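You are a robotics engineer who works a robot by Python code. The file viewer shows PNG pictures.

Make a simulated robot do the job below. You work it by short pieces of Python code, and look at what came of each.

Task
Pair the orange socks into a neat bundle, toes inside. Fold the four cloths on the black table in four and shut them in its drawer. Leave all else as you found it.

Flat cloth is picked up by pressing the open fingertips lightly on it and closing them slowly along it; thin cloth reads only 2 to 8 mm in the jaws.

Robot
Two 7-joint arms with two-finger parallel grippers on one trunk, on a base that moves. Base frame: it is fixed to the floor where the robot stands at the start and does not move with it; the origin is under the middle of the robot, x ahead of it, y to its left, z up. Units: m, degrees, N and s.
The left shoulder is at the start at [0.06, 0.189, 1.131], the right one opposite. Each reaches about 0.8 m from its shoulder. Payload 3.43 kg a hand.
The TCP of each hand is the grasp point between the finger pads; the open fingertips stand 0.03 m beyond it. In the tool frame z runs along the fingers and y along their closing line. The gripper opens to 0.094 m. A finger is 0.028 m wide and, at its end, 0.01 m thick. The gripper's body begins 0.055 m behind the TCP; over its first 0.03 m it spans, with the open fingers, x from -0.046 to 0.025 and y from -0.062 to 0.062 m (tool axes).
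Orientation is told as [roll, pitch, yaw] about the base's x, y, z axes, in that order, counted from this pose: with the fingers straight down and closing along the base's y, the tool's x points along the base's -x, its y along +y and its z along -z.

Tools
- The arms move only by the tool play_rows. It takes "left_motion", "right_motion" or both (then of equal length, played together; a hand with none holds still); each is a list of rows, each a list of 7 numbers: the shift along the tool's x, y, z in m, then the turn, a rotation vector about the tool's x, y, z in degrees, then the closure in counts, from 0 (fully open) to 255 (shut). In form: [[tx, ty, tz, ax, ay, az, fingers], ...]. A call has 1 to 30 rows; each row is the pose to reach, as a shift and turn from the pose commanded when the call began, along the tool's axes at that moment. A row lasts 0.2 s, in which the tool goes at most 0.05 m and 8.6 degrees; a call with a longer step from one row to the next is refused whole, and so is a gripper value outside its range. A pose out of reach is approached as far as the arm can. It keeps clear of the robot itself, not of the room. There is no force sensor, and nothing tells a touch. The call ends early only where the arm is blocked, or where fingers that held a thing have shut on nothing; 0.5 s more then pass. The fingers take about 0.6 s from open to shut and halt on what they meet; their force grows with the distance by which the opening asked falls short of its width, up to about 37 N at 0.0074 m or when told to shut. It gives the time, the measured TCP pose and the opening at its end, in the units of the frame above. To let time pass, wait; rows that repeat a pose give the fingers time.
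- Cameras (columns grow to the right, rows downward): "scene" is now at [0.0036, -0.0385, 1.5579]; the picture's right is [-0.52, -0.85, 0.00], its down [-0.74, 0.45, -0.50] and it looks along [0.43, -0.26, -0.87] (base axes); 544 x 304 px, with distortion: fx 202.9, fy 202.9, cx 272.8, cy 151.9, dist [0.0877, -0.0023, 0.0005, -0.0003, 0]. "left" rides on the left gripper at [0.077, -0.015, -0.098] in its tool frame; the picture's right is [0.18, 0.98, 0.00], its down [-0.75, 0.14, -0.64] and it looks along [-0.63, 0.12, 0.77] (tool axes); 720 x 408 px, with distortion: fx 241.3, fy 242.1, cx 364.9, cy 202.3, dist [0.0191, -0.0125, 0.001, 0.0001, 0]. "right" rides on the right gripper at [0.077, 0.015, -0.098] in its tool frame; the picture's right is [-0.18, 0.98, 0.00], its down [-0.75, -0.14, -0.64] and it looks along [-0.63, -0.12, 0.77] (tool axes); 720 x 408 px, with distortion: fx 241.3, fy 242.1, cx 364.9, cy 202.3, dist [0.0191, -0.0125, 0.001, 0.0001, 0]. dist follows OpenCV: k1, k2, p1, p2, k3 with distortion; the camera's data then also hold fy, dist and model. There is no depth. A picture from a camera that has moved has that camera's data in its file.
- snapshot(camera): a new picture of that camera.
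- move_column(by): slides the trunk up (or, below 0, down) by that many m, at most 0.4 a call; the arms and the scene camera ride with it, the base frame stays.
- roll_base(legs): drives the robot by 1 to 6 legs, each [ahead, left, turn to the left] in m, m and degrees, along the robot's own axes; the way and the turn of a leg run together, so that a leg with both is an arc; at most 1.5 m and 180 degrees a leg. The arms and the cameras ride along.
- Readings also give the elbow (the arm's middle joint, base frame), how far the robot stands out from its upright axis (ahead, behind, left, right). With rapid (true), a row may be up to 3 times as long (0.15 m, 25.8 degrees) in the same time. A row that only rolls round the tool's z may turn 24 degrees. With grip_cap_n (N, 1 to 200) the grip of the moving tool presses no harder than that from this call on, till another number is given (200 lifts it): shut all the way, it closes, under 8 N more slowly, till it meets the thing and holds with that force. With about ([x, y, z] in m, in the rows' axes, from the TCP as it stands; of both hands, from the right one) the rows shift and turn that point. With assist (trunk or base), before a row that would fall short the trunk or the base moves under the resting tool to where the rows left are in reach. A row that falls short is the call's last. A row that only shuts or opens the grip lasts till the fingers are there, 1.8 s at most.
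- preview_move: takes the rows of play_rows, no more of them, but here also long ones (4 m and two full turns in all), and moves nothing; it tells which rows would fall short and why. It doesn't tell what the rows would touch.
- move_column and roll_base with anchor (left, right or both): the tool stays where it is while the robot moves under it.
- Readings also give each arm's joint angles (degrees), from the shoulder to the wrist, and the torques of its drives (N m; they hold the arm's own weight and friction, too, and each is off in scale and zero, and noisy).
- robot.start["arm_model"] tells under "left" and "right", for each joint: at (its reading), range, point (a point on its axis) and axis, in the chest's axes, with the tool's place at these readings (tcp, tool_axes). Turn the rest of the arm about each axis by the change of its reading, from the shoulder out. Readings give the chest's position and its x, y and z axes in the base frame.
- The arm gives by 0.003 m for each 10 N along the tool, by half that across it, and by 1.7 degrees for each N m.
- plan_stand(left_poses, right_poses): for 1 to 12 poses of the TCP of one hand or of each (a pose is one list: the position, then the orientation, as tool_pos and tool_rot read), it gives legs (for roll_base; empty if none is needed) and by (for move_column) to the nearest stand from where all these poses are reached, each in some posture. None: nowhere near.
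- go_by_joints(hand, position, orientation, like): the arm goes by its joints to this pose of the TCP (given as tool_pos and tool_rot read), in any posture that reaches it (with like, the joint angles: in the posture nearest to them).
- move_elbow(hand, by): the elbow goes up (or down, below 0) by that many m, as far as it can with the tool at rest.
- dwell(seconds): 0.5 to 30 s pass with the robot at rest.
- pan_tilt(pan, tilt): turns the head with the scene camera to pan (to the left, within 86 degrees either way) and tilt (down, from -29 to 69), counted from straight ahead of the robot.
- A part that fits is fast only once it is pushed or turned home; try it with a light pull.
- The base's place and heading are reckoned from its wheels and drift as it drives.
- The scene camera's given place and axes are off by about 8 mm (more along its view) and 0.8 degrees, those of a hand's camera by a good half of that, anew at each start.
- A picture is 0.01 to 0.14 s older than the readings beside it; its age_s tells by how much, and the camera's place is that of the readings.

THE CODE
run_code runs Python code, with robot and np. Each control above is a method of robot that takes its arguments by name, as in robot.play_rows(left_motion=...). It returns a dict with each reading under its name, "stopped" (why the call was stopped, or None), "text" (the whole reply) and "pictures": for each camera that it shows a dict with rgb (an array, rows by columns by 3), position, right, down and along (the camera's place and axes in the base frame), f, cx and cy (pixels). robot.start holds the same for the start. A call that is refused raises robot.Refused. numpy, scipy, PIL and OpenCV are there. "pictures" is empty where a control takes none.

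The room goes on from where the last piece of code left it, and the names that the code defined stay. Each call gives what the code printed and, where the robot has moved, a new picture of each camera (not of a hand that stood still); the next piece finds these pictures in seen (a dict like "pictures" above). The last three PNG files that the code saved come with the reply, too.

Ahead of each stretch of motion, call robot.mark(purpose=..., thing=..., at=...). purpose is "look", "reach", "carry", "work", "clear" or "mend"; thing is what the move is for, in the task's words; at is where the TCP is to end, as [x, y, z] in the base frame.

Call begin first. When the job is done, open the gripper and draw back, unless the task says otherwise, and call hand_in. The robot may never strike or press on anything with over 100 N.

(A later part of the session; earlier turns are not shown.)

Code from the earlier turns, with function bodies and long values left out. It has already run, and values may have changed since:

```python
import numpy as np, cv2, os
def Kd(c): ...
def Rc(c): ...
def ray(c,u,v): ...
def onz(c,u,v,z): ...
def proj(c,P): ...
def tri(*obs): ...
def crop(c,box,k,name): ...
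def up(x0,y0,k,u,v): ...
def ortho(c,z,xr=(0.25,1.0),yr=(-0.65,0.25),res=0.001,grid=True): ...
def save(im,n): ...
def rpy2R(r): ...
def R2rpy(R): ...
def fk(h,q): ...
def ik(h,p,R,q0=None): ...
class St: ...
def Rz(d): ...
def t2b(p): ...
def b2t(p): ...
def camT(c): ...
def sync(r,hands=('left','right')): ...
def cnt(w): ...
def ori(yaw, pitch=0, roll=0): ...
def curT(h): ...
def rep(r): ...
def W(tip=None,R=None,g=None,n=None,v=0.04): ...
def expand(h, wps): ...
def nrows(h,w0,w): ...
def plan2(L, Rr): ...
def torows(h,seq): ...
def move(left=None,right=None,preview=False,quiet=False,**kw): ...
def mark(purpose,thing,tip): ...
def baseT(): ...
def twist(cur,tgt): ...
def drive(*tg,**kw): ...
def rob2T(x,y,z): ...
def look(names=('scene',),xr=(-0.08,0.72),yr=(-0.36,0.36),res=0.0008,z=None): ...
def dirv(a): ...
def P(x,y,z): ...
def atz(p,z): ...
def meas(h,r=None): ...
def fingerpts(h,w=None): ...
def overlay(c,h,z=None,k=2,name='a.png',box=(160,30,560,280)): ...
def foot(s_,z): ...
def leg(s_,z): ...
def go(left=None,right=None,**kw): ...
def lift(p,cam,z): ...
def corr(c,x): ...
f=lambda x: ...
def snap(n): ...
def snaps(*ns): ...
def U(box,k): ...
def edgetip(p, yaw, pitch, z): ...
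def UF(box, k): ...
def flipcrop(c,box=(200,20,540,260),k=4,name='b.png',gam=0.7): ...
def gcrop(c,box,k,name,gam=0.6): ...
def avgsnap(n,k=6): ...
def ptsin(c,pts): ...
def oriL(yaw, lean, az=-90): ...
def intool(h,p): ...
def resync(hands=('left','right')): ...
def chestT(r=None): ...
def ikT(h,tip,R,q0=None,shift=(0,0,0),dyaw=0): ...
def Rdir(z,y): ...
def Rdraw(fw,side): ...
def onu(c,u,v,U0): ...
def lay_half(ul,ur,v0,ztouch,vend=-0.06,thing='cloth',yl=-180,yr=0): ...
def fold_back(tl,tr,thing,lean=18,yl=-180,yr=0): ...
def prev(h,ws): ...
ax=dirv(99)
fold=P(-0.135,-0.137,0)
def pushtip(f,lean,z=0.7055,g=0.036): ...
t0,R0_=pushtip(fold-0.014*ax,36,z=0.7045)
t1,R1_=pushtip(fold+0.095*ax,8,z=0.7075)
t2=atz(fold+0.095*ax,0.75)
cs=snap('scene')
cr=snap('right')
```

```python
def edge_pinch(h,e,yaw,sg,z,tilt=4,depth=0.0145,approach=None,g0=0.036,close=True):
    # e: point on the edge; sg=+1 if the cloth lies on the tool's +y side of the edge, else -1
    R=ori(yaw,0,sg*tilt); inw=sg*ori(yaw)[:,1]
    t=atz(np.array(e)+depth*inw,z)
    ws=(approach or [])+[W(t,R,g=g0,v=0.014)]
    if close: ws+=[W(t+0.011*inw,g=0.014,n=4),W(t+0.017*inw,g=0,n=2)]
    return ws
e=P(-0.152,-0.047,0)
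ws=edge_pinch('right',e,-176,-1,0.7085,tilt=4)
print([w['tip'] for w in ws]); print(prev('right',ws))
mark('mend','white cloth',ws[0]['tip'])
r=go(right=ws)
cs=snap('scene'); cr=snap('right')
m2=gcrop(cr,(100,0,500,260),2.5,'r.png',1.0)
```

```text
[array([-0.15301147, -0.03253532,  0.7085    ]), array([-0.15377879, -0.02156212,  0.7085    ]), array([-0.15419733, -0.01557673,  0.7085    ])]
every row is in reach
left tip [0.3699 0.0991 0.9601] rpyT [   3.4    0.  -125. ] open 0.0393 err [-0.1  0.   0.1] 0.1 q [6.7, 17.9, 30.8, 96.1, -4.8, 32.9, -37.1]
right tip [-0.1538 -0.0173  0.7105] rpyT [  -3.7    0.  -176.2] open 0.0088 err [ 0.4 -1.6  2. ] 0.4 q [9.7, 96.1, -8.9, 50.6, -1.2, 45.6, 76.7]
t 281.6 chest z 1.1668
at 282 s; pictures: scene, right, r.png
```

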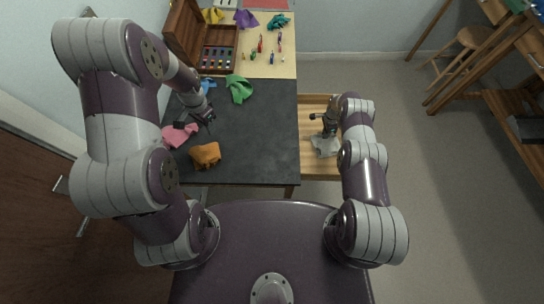

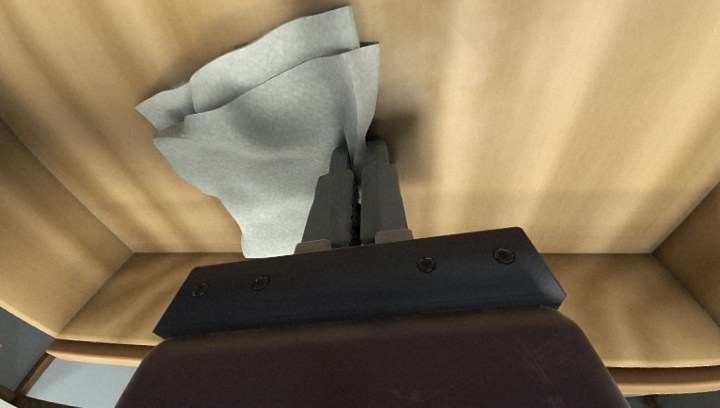

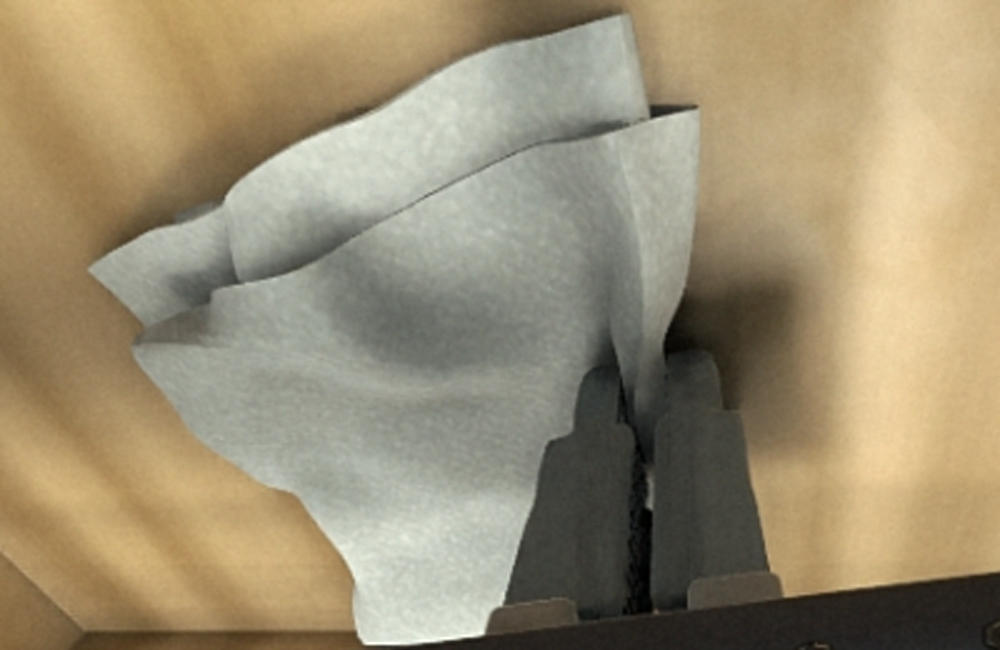

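```python
mark('mend','white cloth',P(-0.14,-0.06,0.87))
r=go(right=[W(P(-0.152,-0.012,0.76),ori(-178,0,0),v=0.018),W(P(-0.148,0.0,0.83),ori(-180,0,3),v=0.025),W(P(-0.14,-0.05,0.875),ori(-182,0,8),v=0.025)])
cs=snap('scene'); cr=snap('right')
m2=gcrop(cr,(240,30,480,230),4,'r.png',1.0)
m=gcrop(cs,(295,90,355,150),15,'s.png',0.8)
```

```text
left tip [0.3698 0.0989 0.9602] rpyT [   3.4    0.  -125. ] open 0.0393 err [-0.2 -0.1  0.2] 0.1 q [6.7, 17.9, 30.8, 96.2, -4.8, 32.9, -37.1]
right tip [-0.1403 -0.0491  0.8746] rpyT [  8.2   0.  177.6] open 0.0032 err [-0.3  1.  -0.4] 0.4 q [8.4, 64.8, -5.1, 78.0, 1.7, 34.1, 82.1]
t 284.5 chest z 1.1668
at 285 s; pictures: scene, right, r.png, s.png
```

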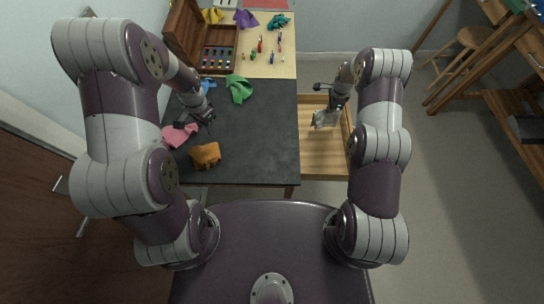

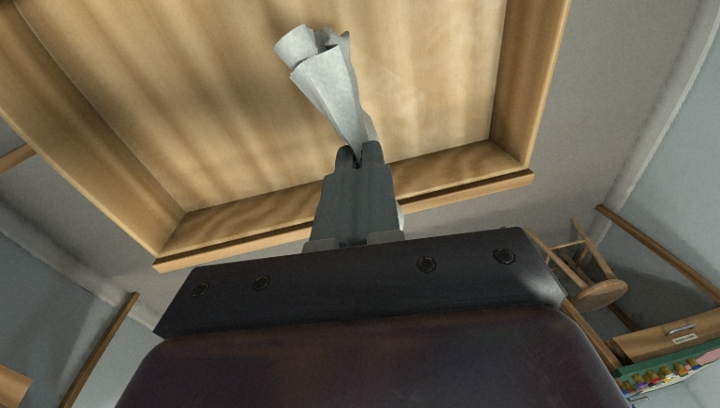

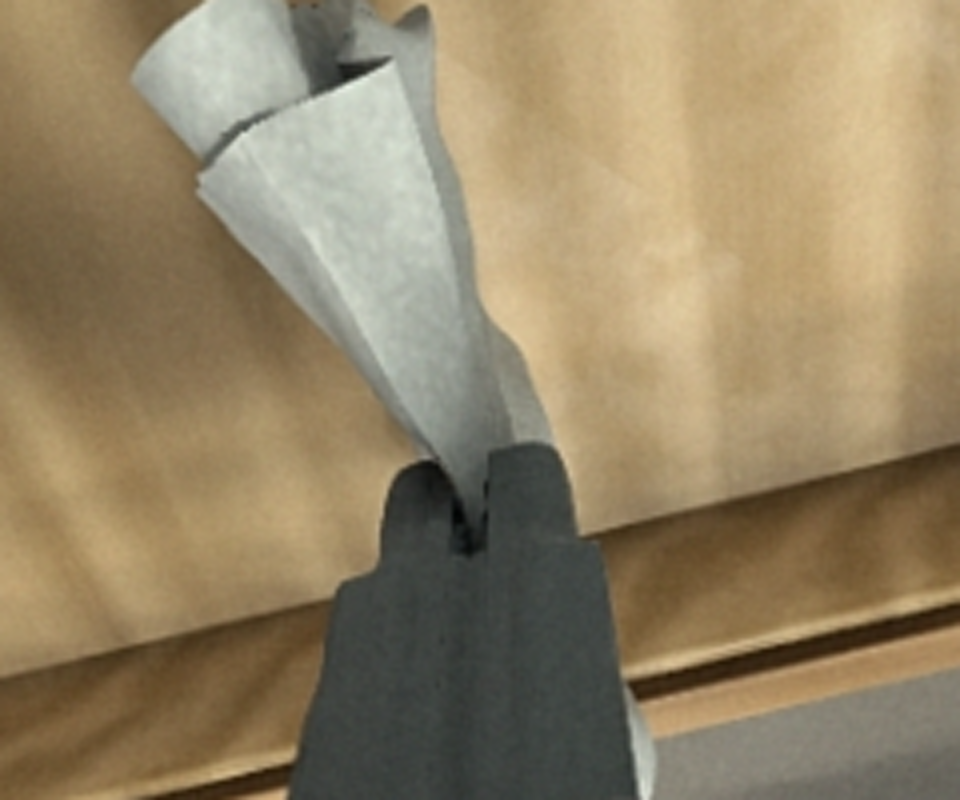

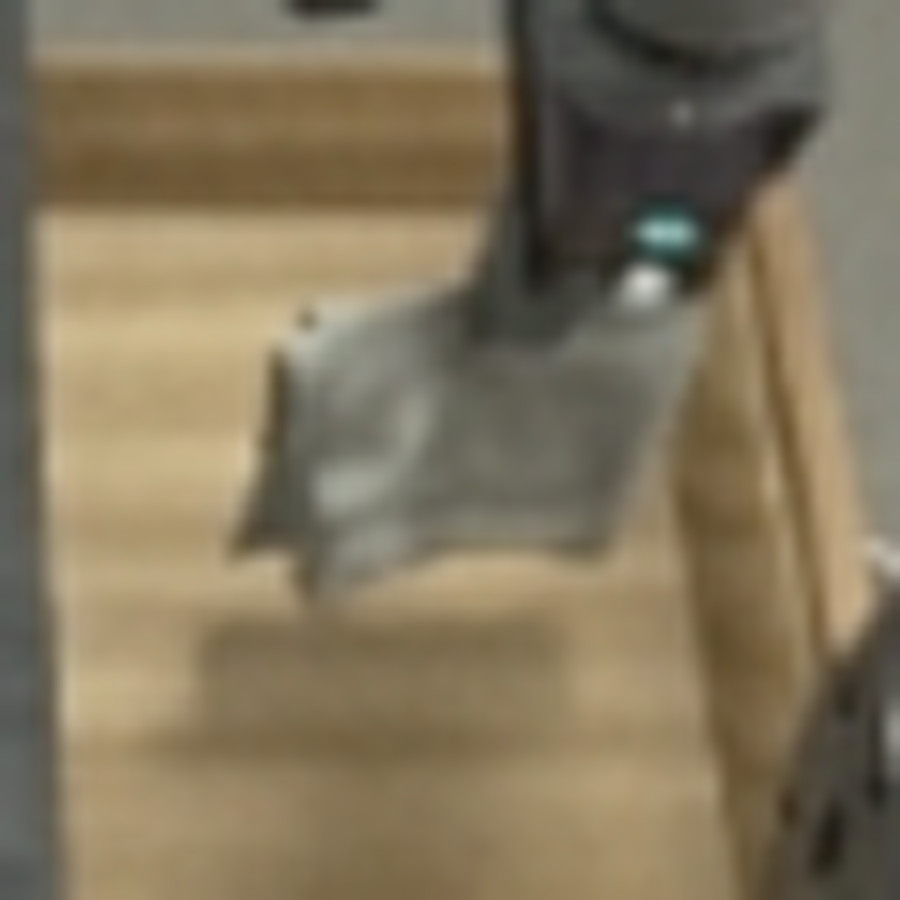

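```python
cl=snap('left')
print(proj(cl,np.array([P(-0.07,-0.05,0.75),P(-0.14,-0.05,0.87)])))
m3=gcrop(cl,(0,140,200,320),5,'l.png',0.7)
m2=gcrop(cr,(265,10,385,110),9,'r.png',1.0)
# average several scene shots for less grain
ims=[snap('scene')['rgb'].astype(float) for i in range(4)]
ca=dict(cs); ca['rgb']=np.mean(ims,0).astype(np.uint8)
m=gcrop(ca,(305,103,345,135),24,'s.png',0.8)
```

```text
[[194.03656323 246.65155086]
 [131.36623257 313.42694188]]
at 286 s; pictures: l.png, r.png, s.png
```

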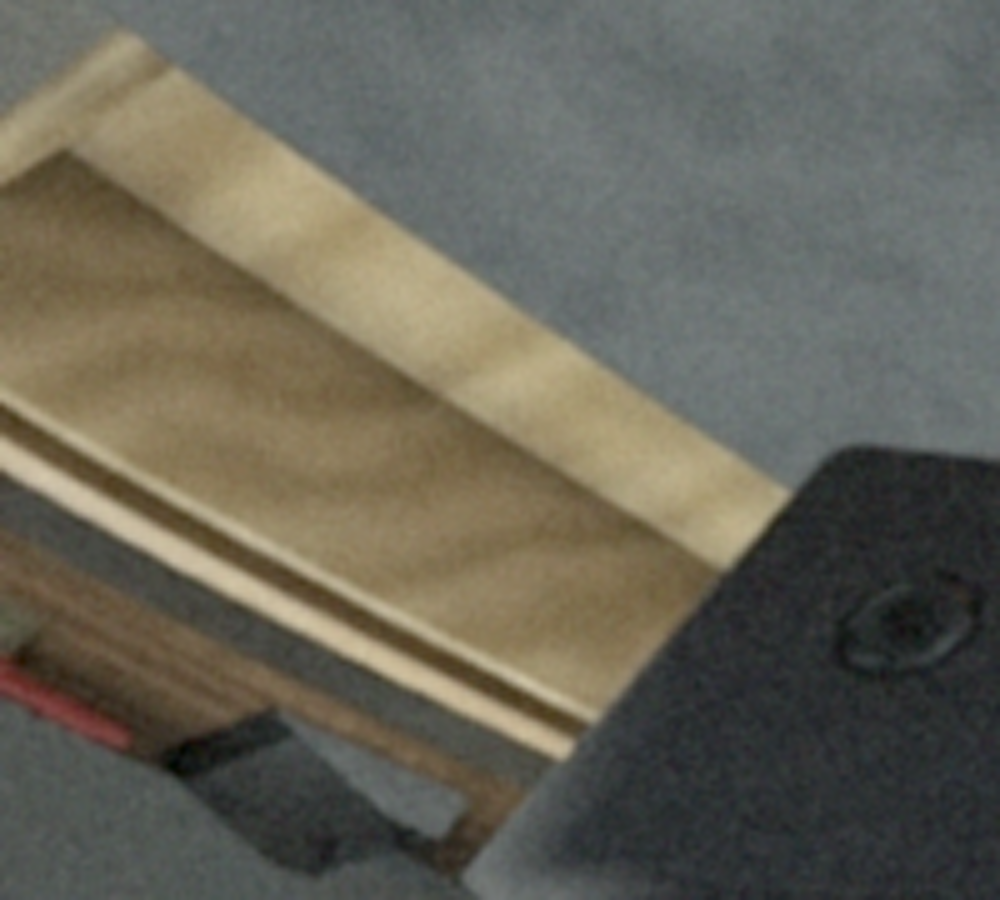

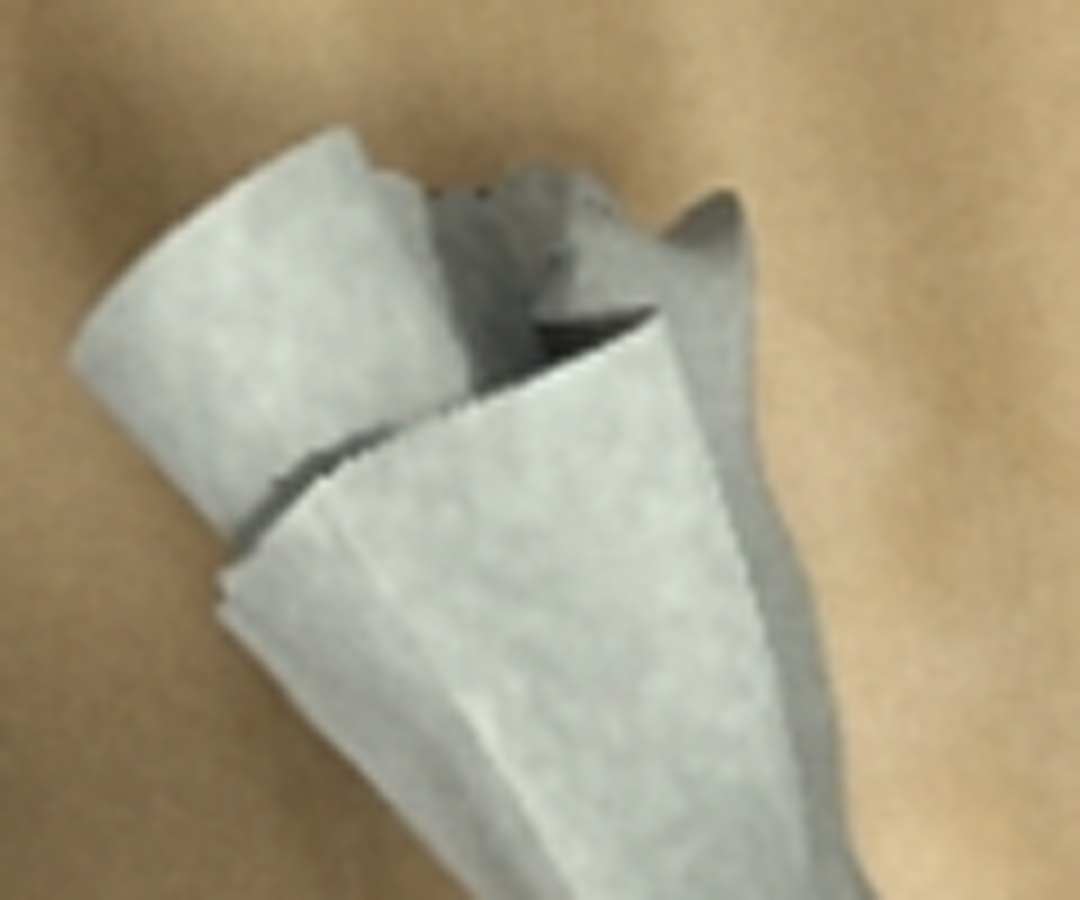

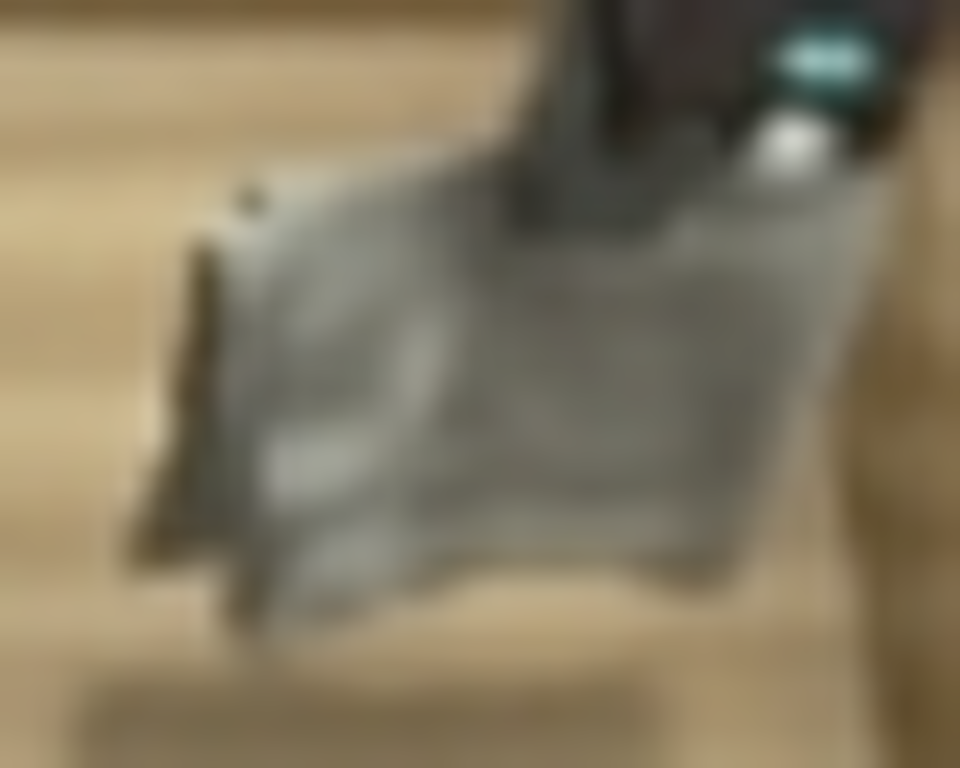

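```python
mark('carry','white cloth',P(-0.135,-0.17,0.865))
r=go(right=[W(P(-0.135,-0.17,0.865),ori(-182,0,40),v=0.035)])
cs=snap('scene'); cr=snap('right')
m2=gcrop(cr,(160,0,420,200),4,'r.png',1.0)
m=gcrop(cs,(295,80,355,140),15,'s.png',0.8)
```

```text
left tip [0.3697 0.0993 0.9603] rpyT [   3.4    0.  -125. ] open 0.0393 err [-0.3  0.2  0.3] 0.1 q [6.7, 17.8, 30.8, 96.2, -4.8, 32.9, -37.1]
right tip [-0.1366 -0.1696  0.8656] rpyT [ 40.3   0.2 177.6] open 0.0032 err [-1.6  0.5  0.5] 0.5 q [7.4, 60.5, 25.2, 51.9, 59.8, 4.3, 26.1]
t 287.5 chest z 1.1665
at 288 s; pictures: scene, right, r.png, s.png
```

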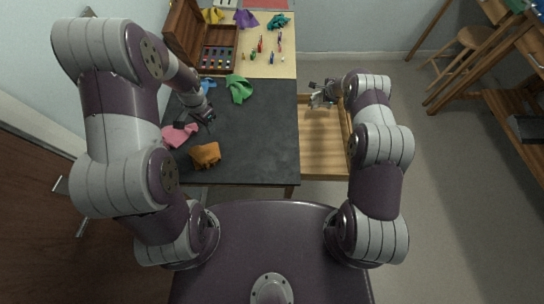

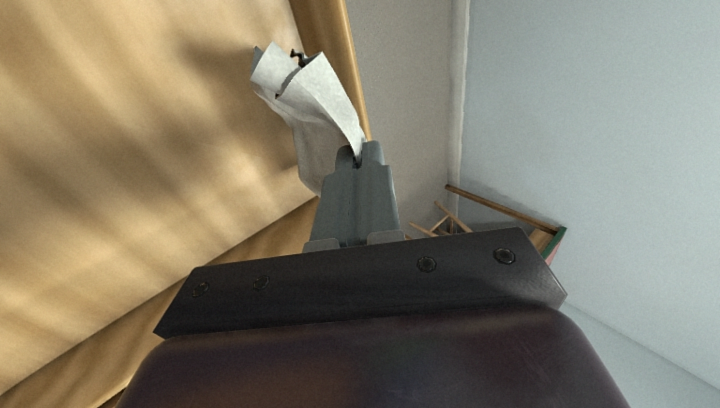

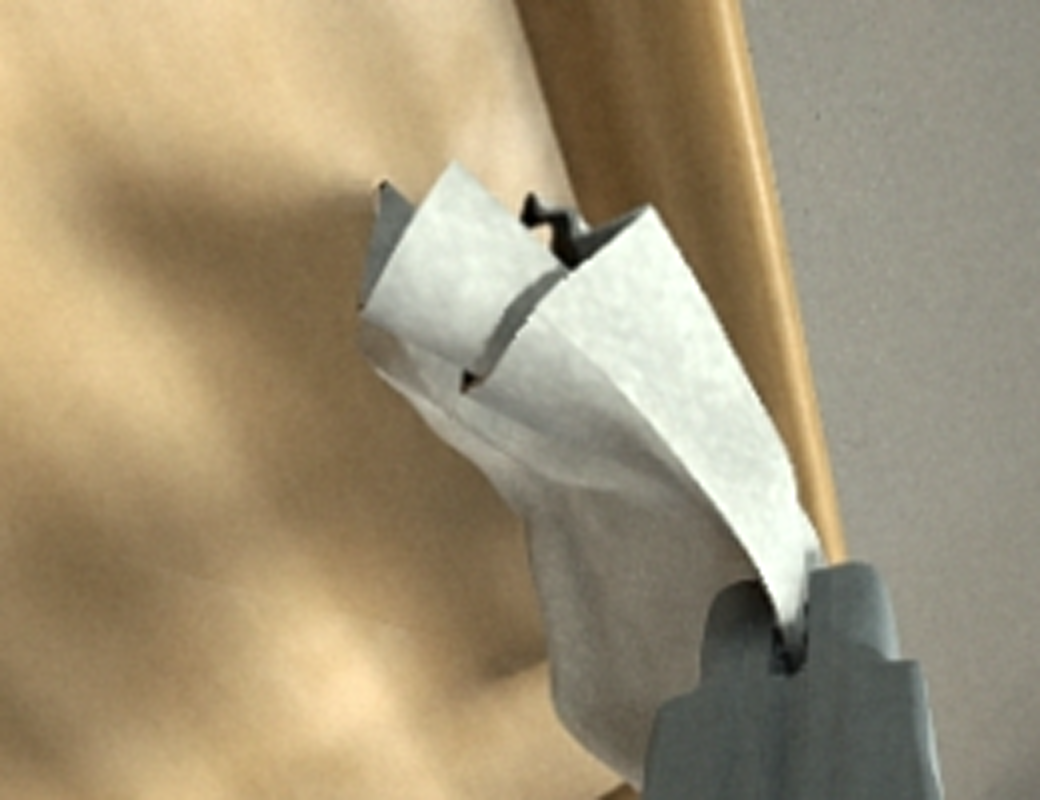

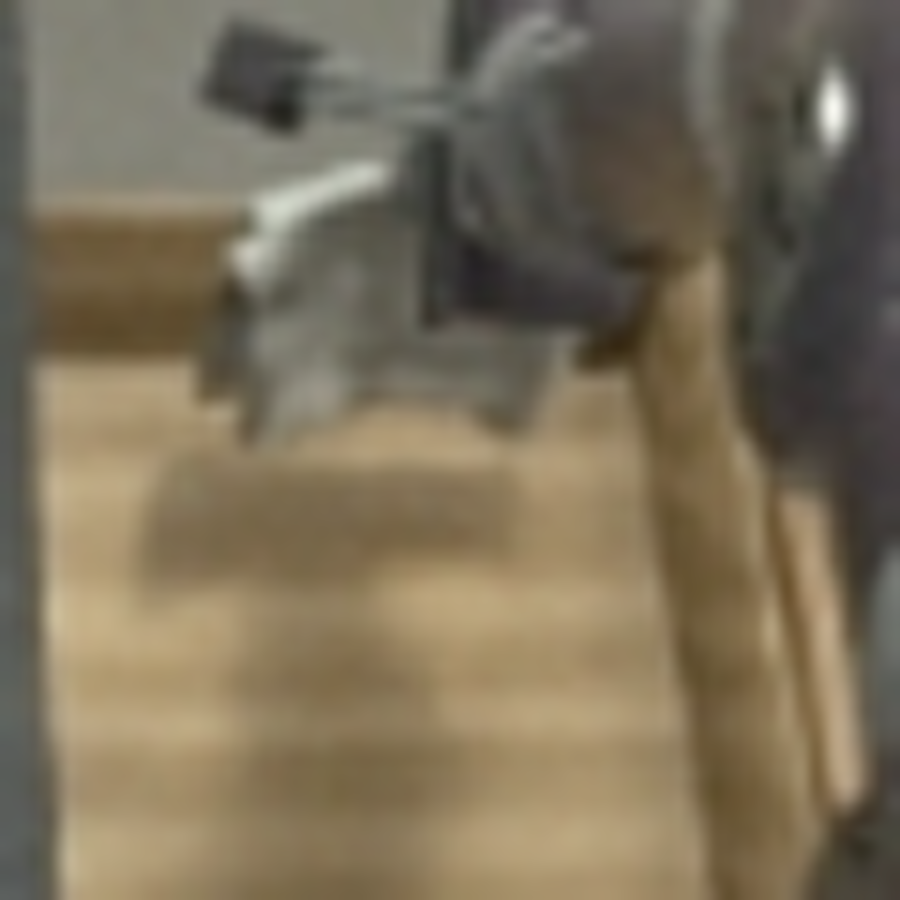

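```python
fe,_=tri((cr,*m2(455,160)),(cs,*m(238,245))); print('inner fold end',fe,_)
print('outer fold end',tri((cr,*m2(650,205)),(cs,*m(255,205))))
print('tip',tri((cr,*m2(383,183)),(cs,*m(250,442))))
print('rear tip',tri((cr,*m2(528,200)),(cs,*m(200,398))))
for z in (0.80,0.78,0.76,0.74,0.72):
    q=onz(cr,*m2(383,183),z); print(z,q,np.linalg.norm(q-fe).round(3),(proj(cs,q[None])[0]-[295,80]+0.5)*15)
m2b=gcrop(cr,(235,25,335,135),9,'r.png',0.7)
```

```text
inner fold end [-0.06616958 -0.14129991  0.87336958] [0.0019, 0.0019]
outer fold end (array([-0.07495276, -0.16236982,  0.8681041 ]), [0.0014, 0.0014])
tip (array([-0.08489666, -0.17254963,  0.74508655]), [0.0135, 0.0135])
rear tip (array([-0.08995446, -0.22558281,  0.70001019]), [0.0021, 0.0021])
0.8 [-0.06898522 -0.15958648  0.8       ] 0.076 [198.58961626 355.54074026]
0.78 [-0.07025424 -0.16624774  0.78      ] 0.097 [191.13123875 379.46999483]
0.76 [-0.07152326 -0.17290901  0.76      ] 0.118 [183.96890751 402.45908293]
0.74 [-0.07279228 -0.17957027  0.74      ] 0.139 [177.08515714 424.5629774 ]
0.72 [-0.0740613  -0.18623154  0.72      ] 0.16 [170.46388114 445.8324058 ]
at 288 s; pictures: r.png
```

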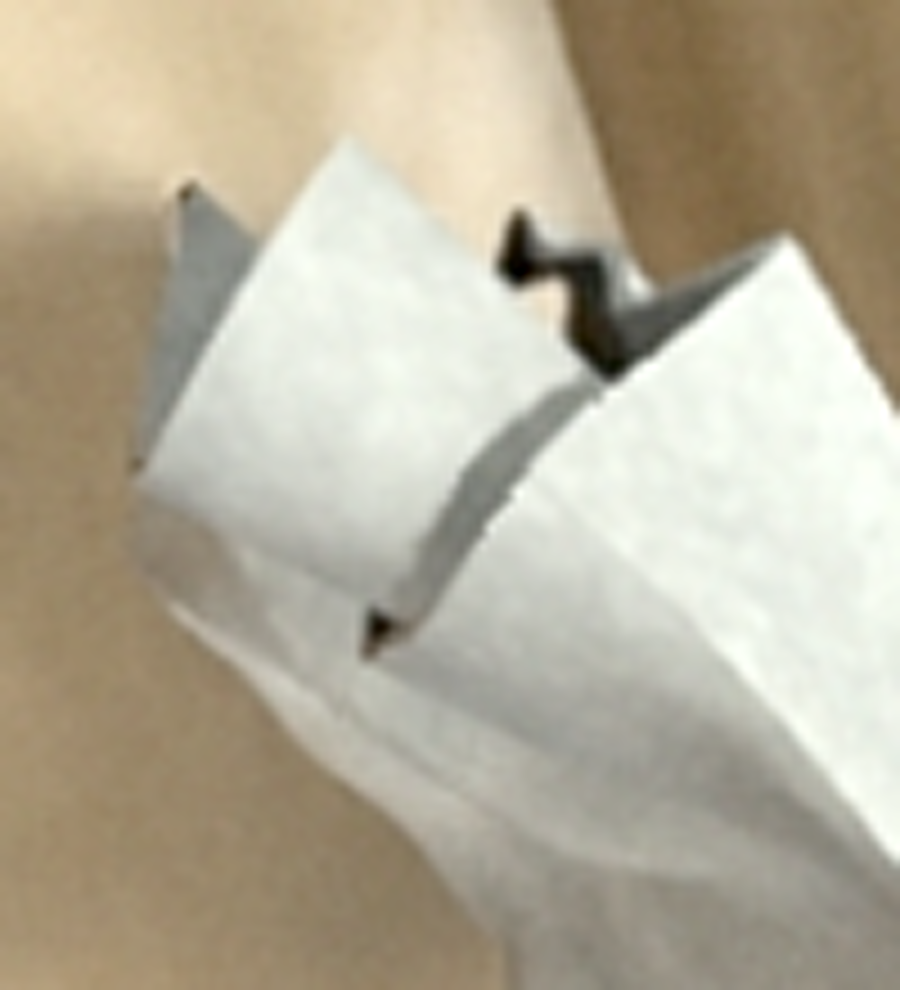

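```python
mark('carry','white cloth',P(-0.132,-0.05,0.72))
r=go(right=[W(P(-0.135,-0.192,0.845),ori(-182,0,38),v=0.015),W(P(-0.135,-0.16,0.818),ori(-182,0,32),v=0.015),W(P(-0.134,-0.115,0.783),ori(-182,0,30),v=0.018),W(P(-0.133,-0.07,0.745),v=0.018),W(P(-0.132,-0.055,0.722),v=0.012)])
cs=snap('scene'); cr=snap('right')
m2=gcrop(cr,(240,0,540,230),4,'r.png',1.0)
m=gcrop(cs,(295,90,355,150),15,'s.png',0.8)
```

```text
left tip [0.3698 0.0989 0.9602] rpyT [   3.4    0.  -125. ] open 0.0393 err [-0.2 -0.1  0.2] 0.1 q [6.7, 19.4, 27.8, 98.1, -4.8, 32.4, -37.1]
right tip [-0.1325 -0.0554  0.7218] rpyT [ 3.010e+01 -1.000e-01  1.777e+02] open 0.0032 err [-0.4 -0.3 -0.2] 0.3 q [8.5, 59.0, 60.2, 29.6, 71.2, 3.6, 12.9]
t 291.5 chest z 1.1657
at 291 s; pictures: scene, right, r.png, s.png
```

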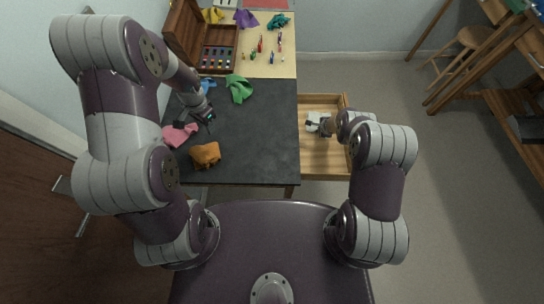

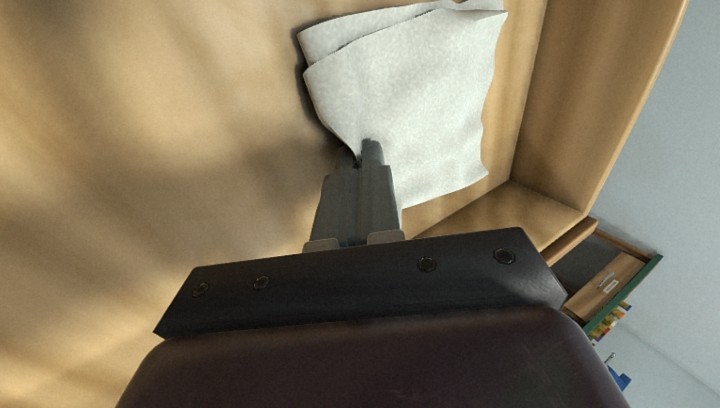

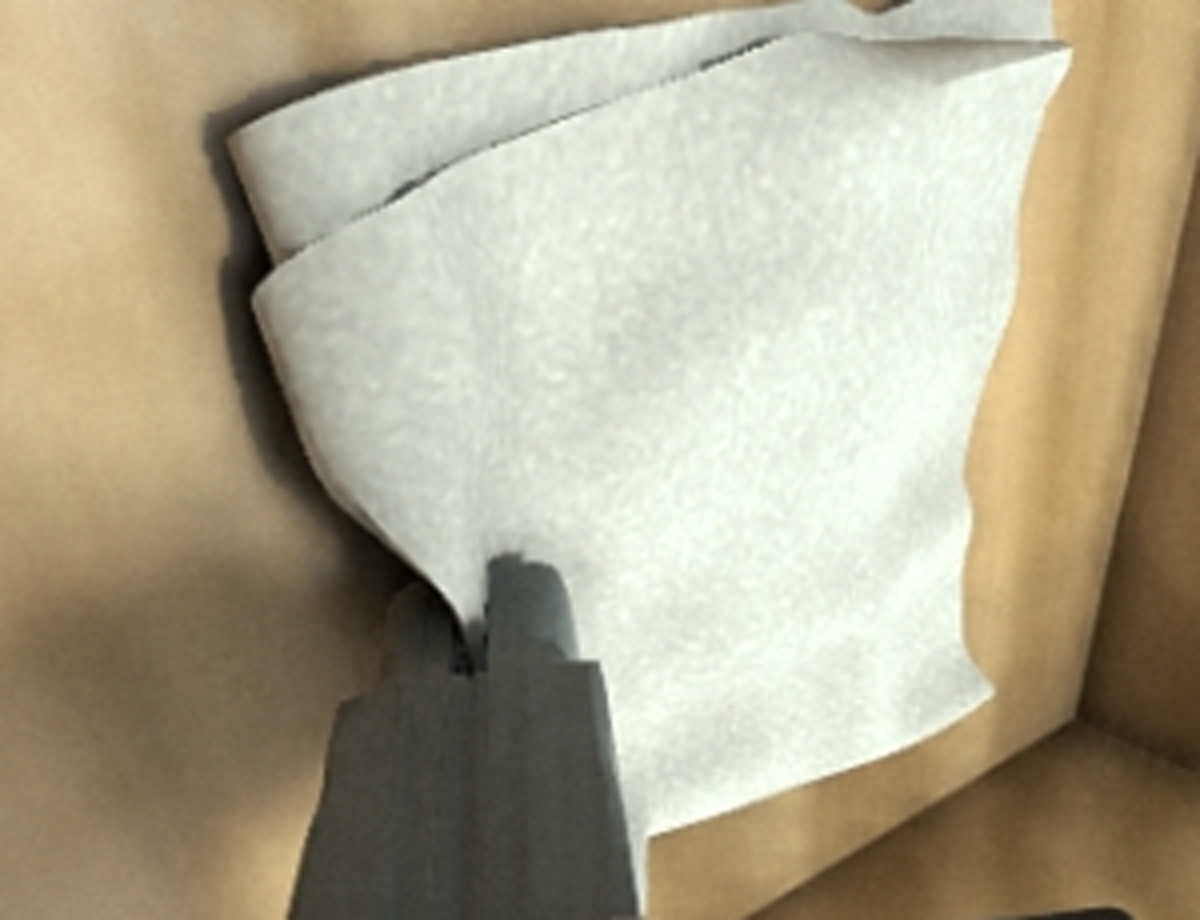

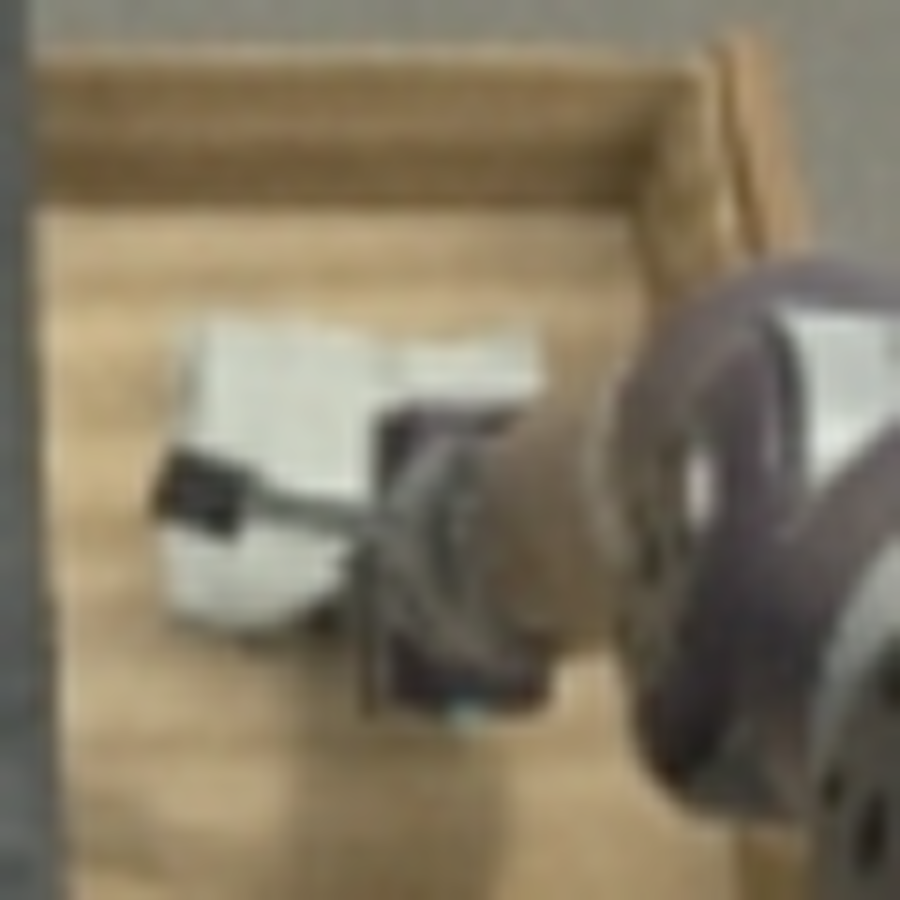

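```python
mark('clear','white cloth',P(-0.07,-0.04,0.89))
r=go(right=[W(P(-0.132,-0.044,0.724),g=0.026,n=3),W(P(-0.13,-0.03,0.76),v=0.02),W(P(-0.10,-0.03,0.86),ori(-175,0,26),g=0.036,v=0.04),W(P(-0.06,-0.04,0.89),ori(-170,0,24),v=0.04)])
cs=snap('scene'); cr=snap('right')
m2=gcrop(cr,(260,20,520,240),4,'r.png',1.0)
m=gcrop(cs,(295,90,355,150),15,'s.png',0.8)
```

```text
left tip [0.3697 0.0991 0.9603] rpyT [   3.5    0.  -125. ] open 0.0393 err [-0.3  0.1  0.3] 0.1 q [6.7, 19.3, 27.8, 98.2, -4.8, 32.4, -37.1]
right tip [-0.0603 -0.0398  0.8897] rpyT [  24.2    0.  -170.4] open 0.0363 err [-0.2  0.3 -0.3] 0.4 q [1.6, 46.4, 13.3, 91.7, 44.9, 6.8, 34.5]
t 294.0 chest z 1.1657
at 294 s; pictures: scene, right, r.png, s.png
```

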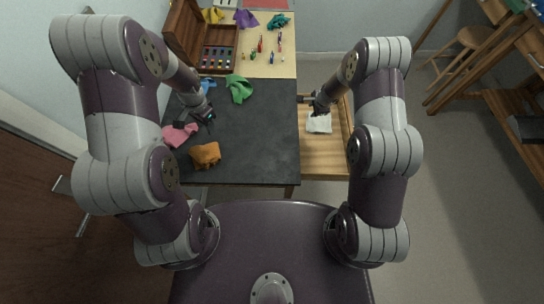

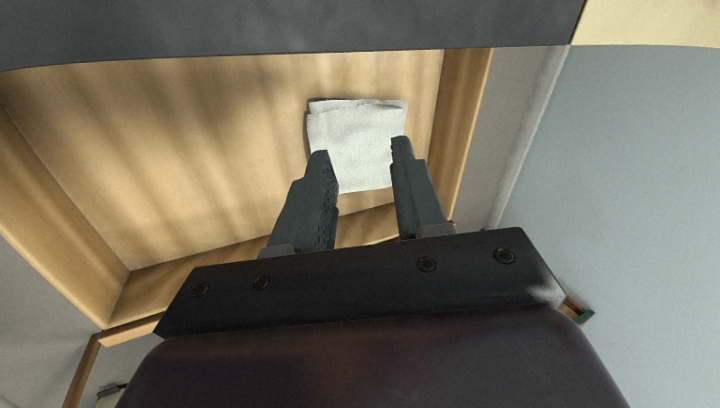

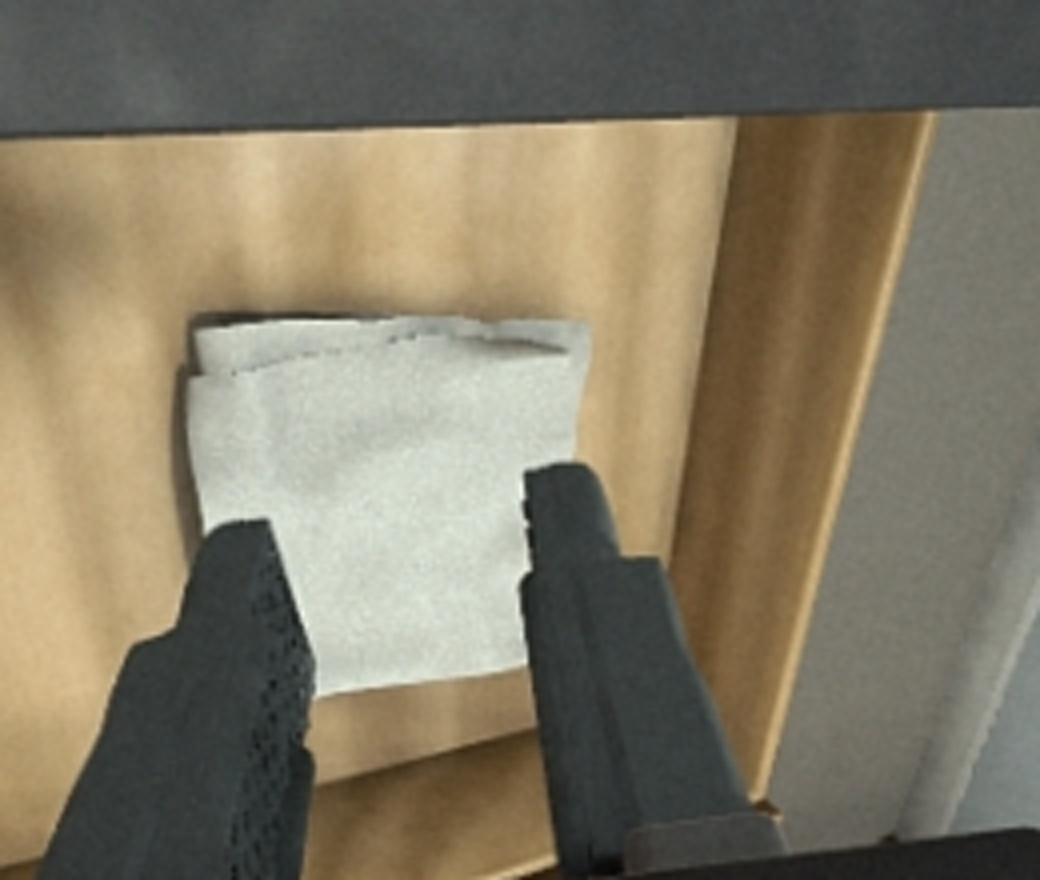

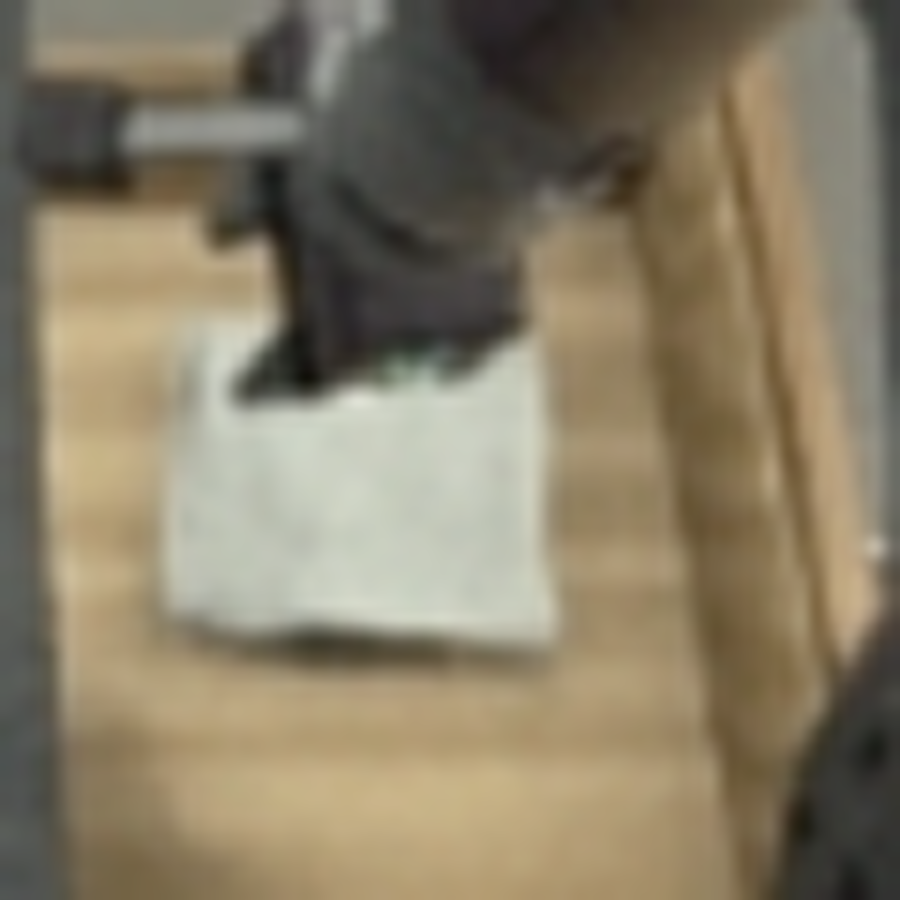

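```python
mark('reach','green cloth',P(0.29,-0.14,0.92))
r=go(left=[W(P(0.30,-0.12,0.925),ori(-100,15),g=0.036)],right=[W(P(0.10,-0.08,0.94),ori(-60,14),g=0.036)])
cs=snap('scene'); cr=snap('right'); cl=snap('left')
ml=gcrop(cl,(240,20,500,220),4,'l.png',0.8)
mr=gcrop(cr,(150,0,450,220),4,'r.png',0.8)
save(ortho(cl,0.83,xr=(0.15,0.45),yr=(-0.35,-0.08),res=0.0003),'s.png')
```

```text
left tip [ 0.2997 -0.1198  0.9249] rpyT [   0.4  -14.8 -100.3] open 0.0364 err [-0.5  0.2 -0.1] 0.5 q [-0.4, 57.6, 12.2, 53.5, 3.0, 41.9, -11.1]
right tip [ 0.0992 -0.0809  0.9405] rpyT [ -0.1 -14.1 -60.2] open 0.0363 err [-0.7 -0.8  0.5] 0.3 q [-14.8, 59.0, 0.4, 66.1, 5.5, 40.9, -19.4]
t 297.4 chest z 1.1657
at 297 s; pictures: scene, right, left, l.png, r.png, s.png
```

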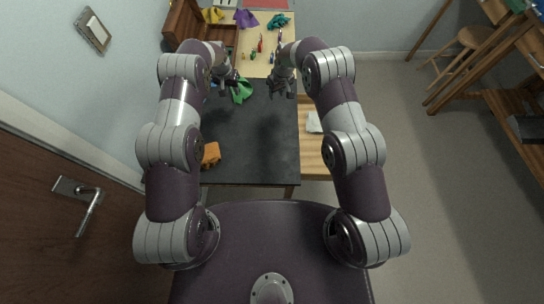

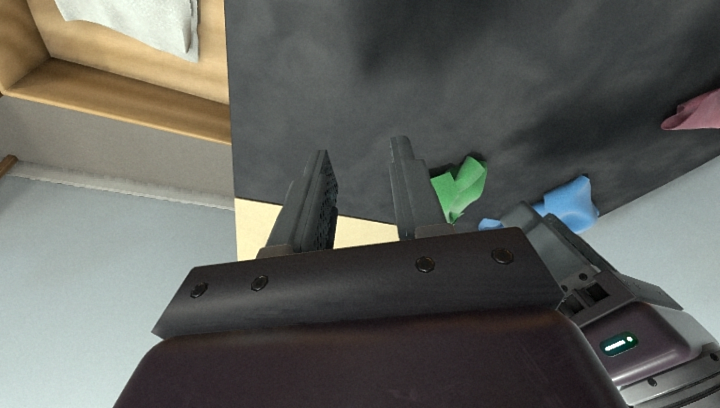

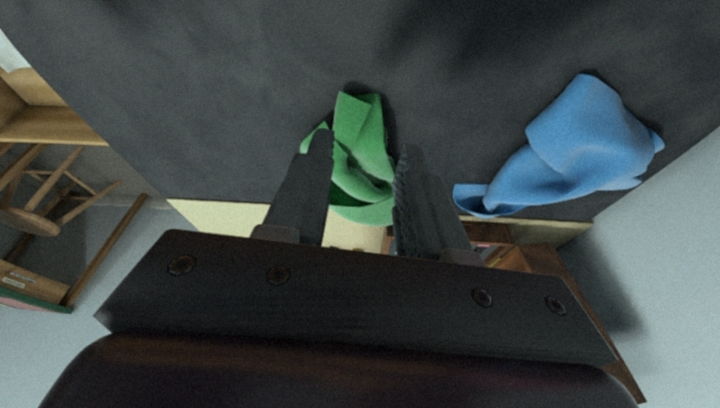

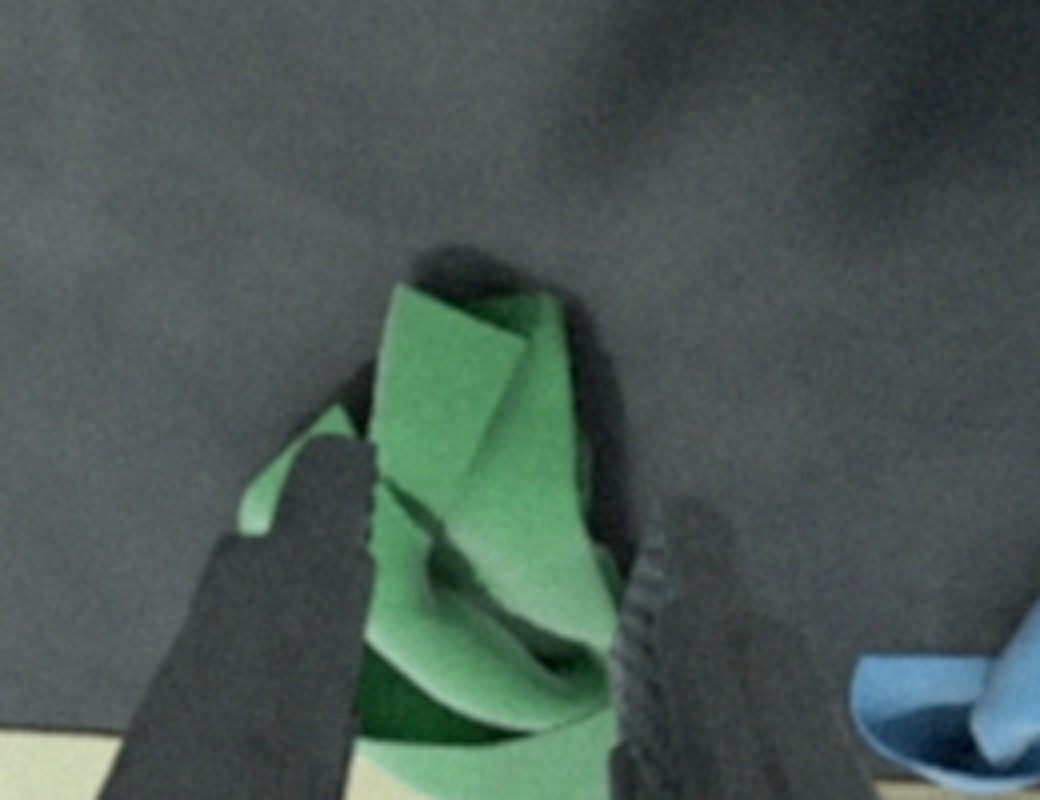

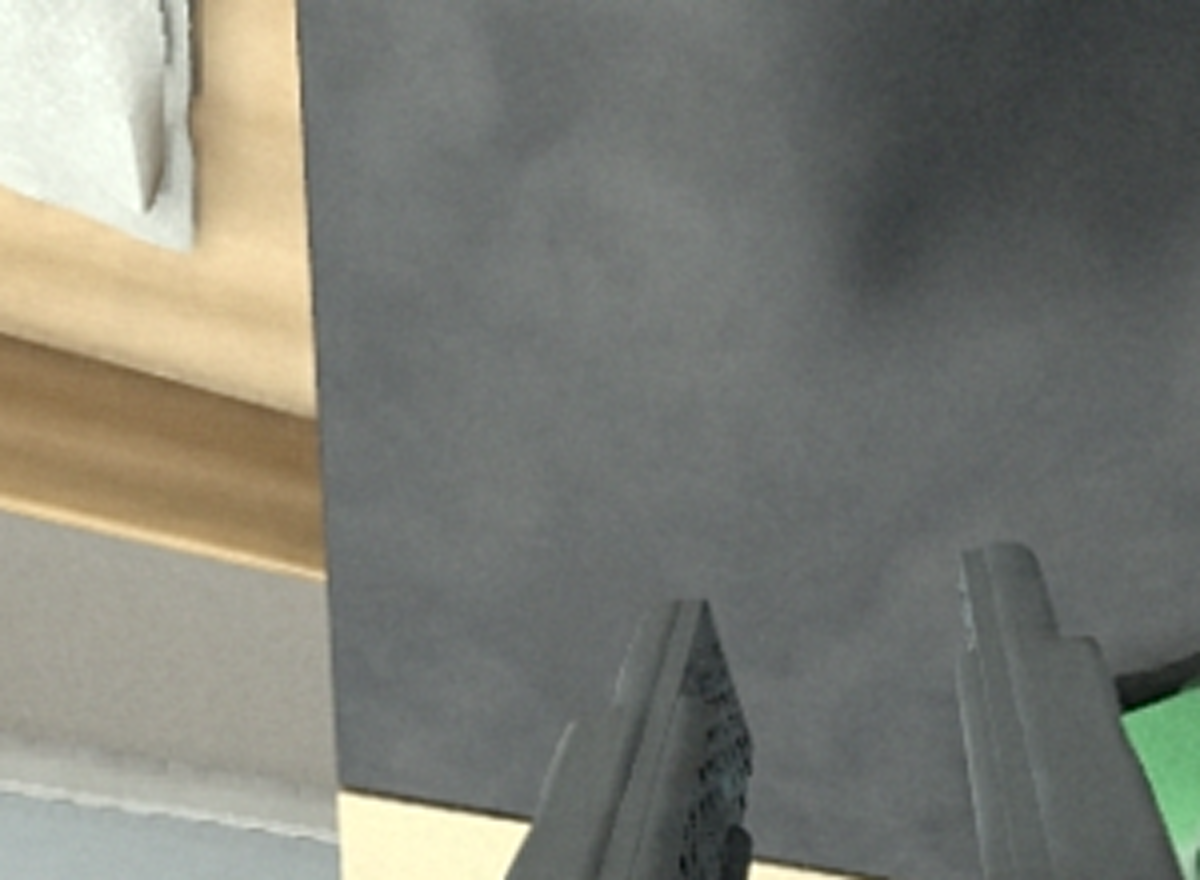

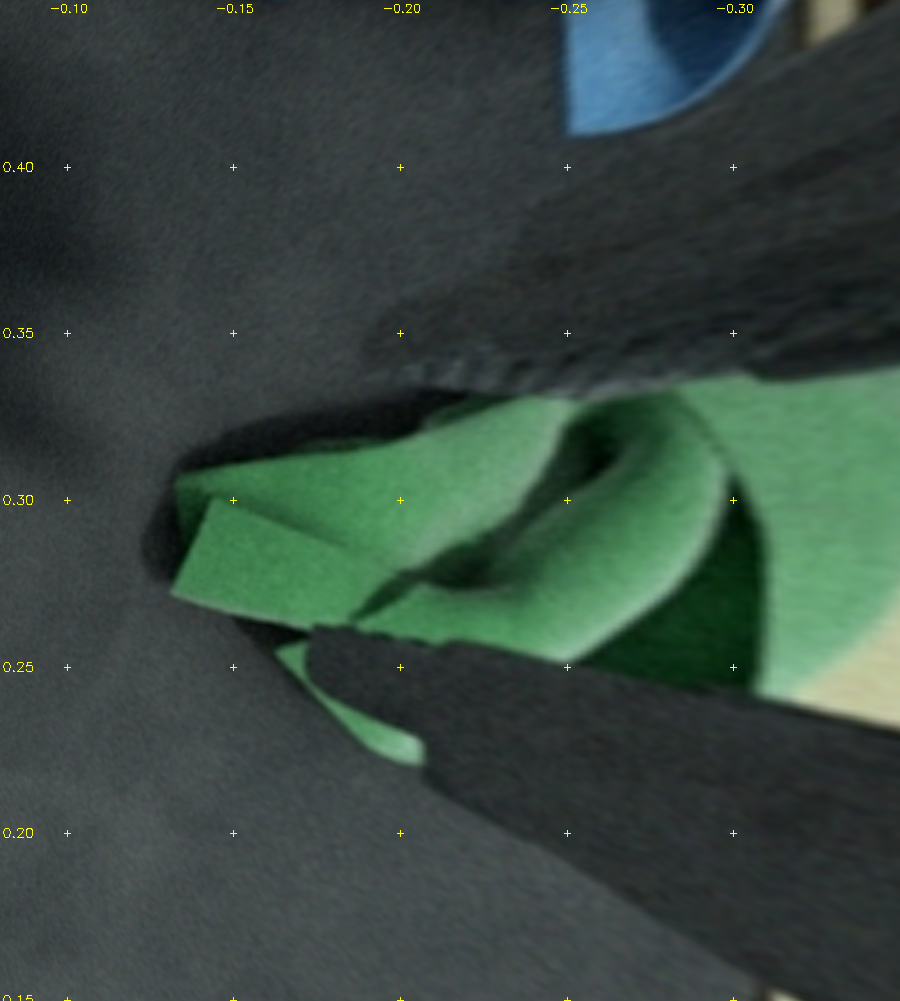

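```python
ml=gcrop(cl,(285,75,425,235),6,'l.png',0.7)
mr=gcrop(cr,(410,140,510,240),9,'r.png',0.7)
ms=gcrop(cs,(220,66,262,110),20,'s.png',0.7)
```

```text
at 297 s; pictures: l.png, r.png, s.png
```

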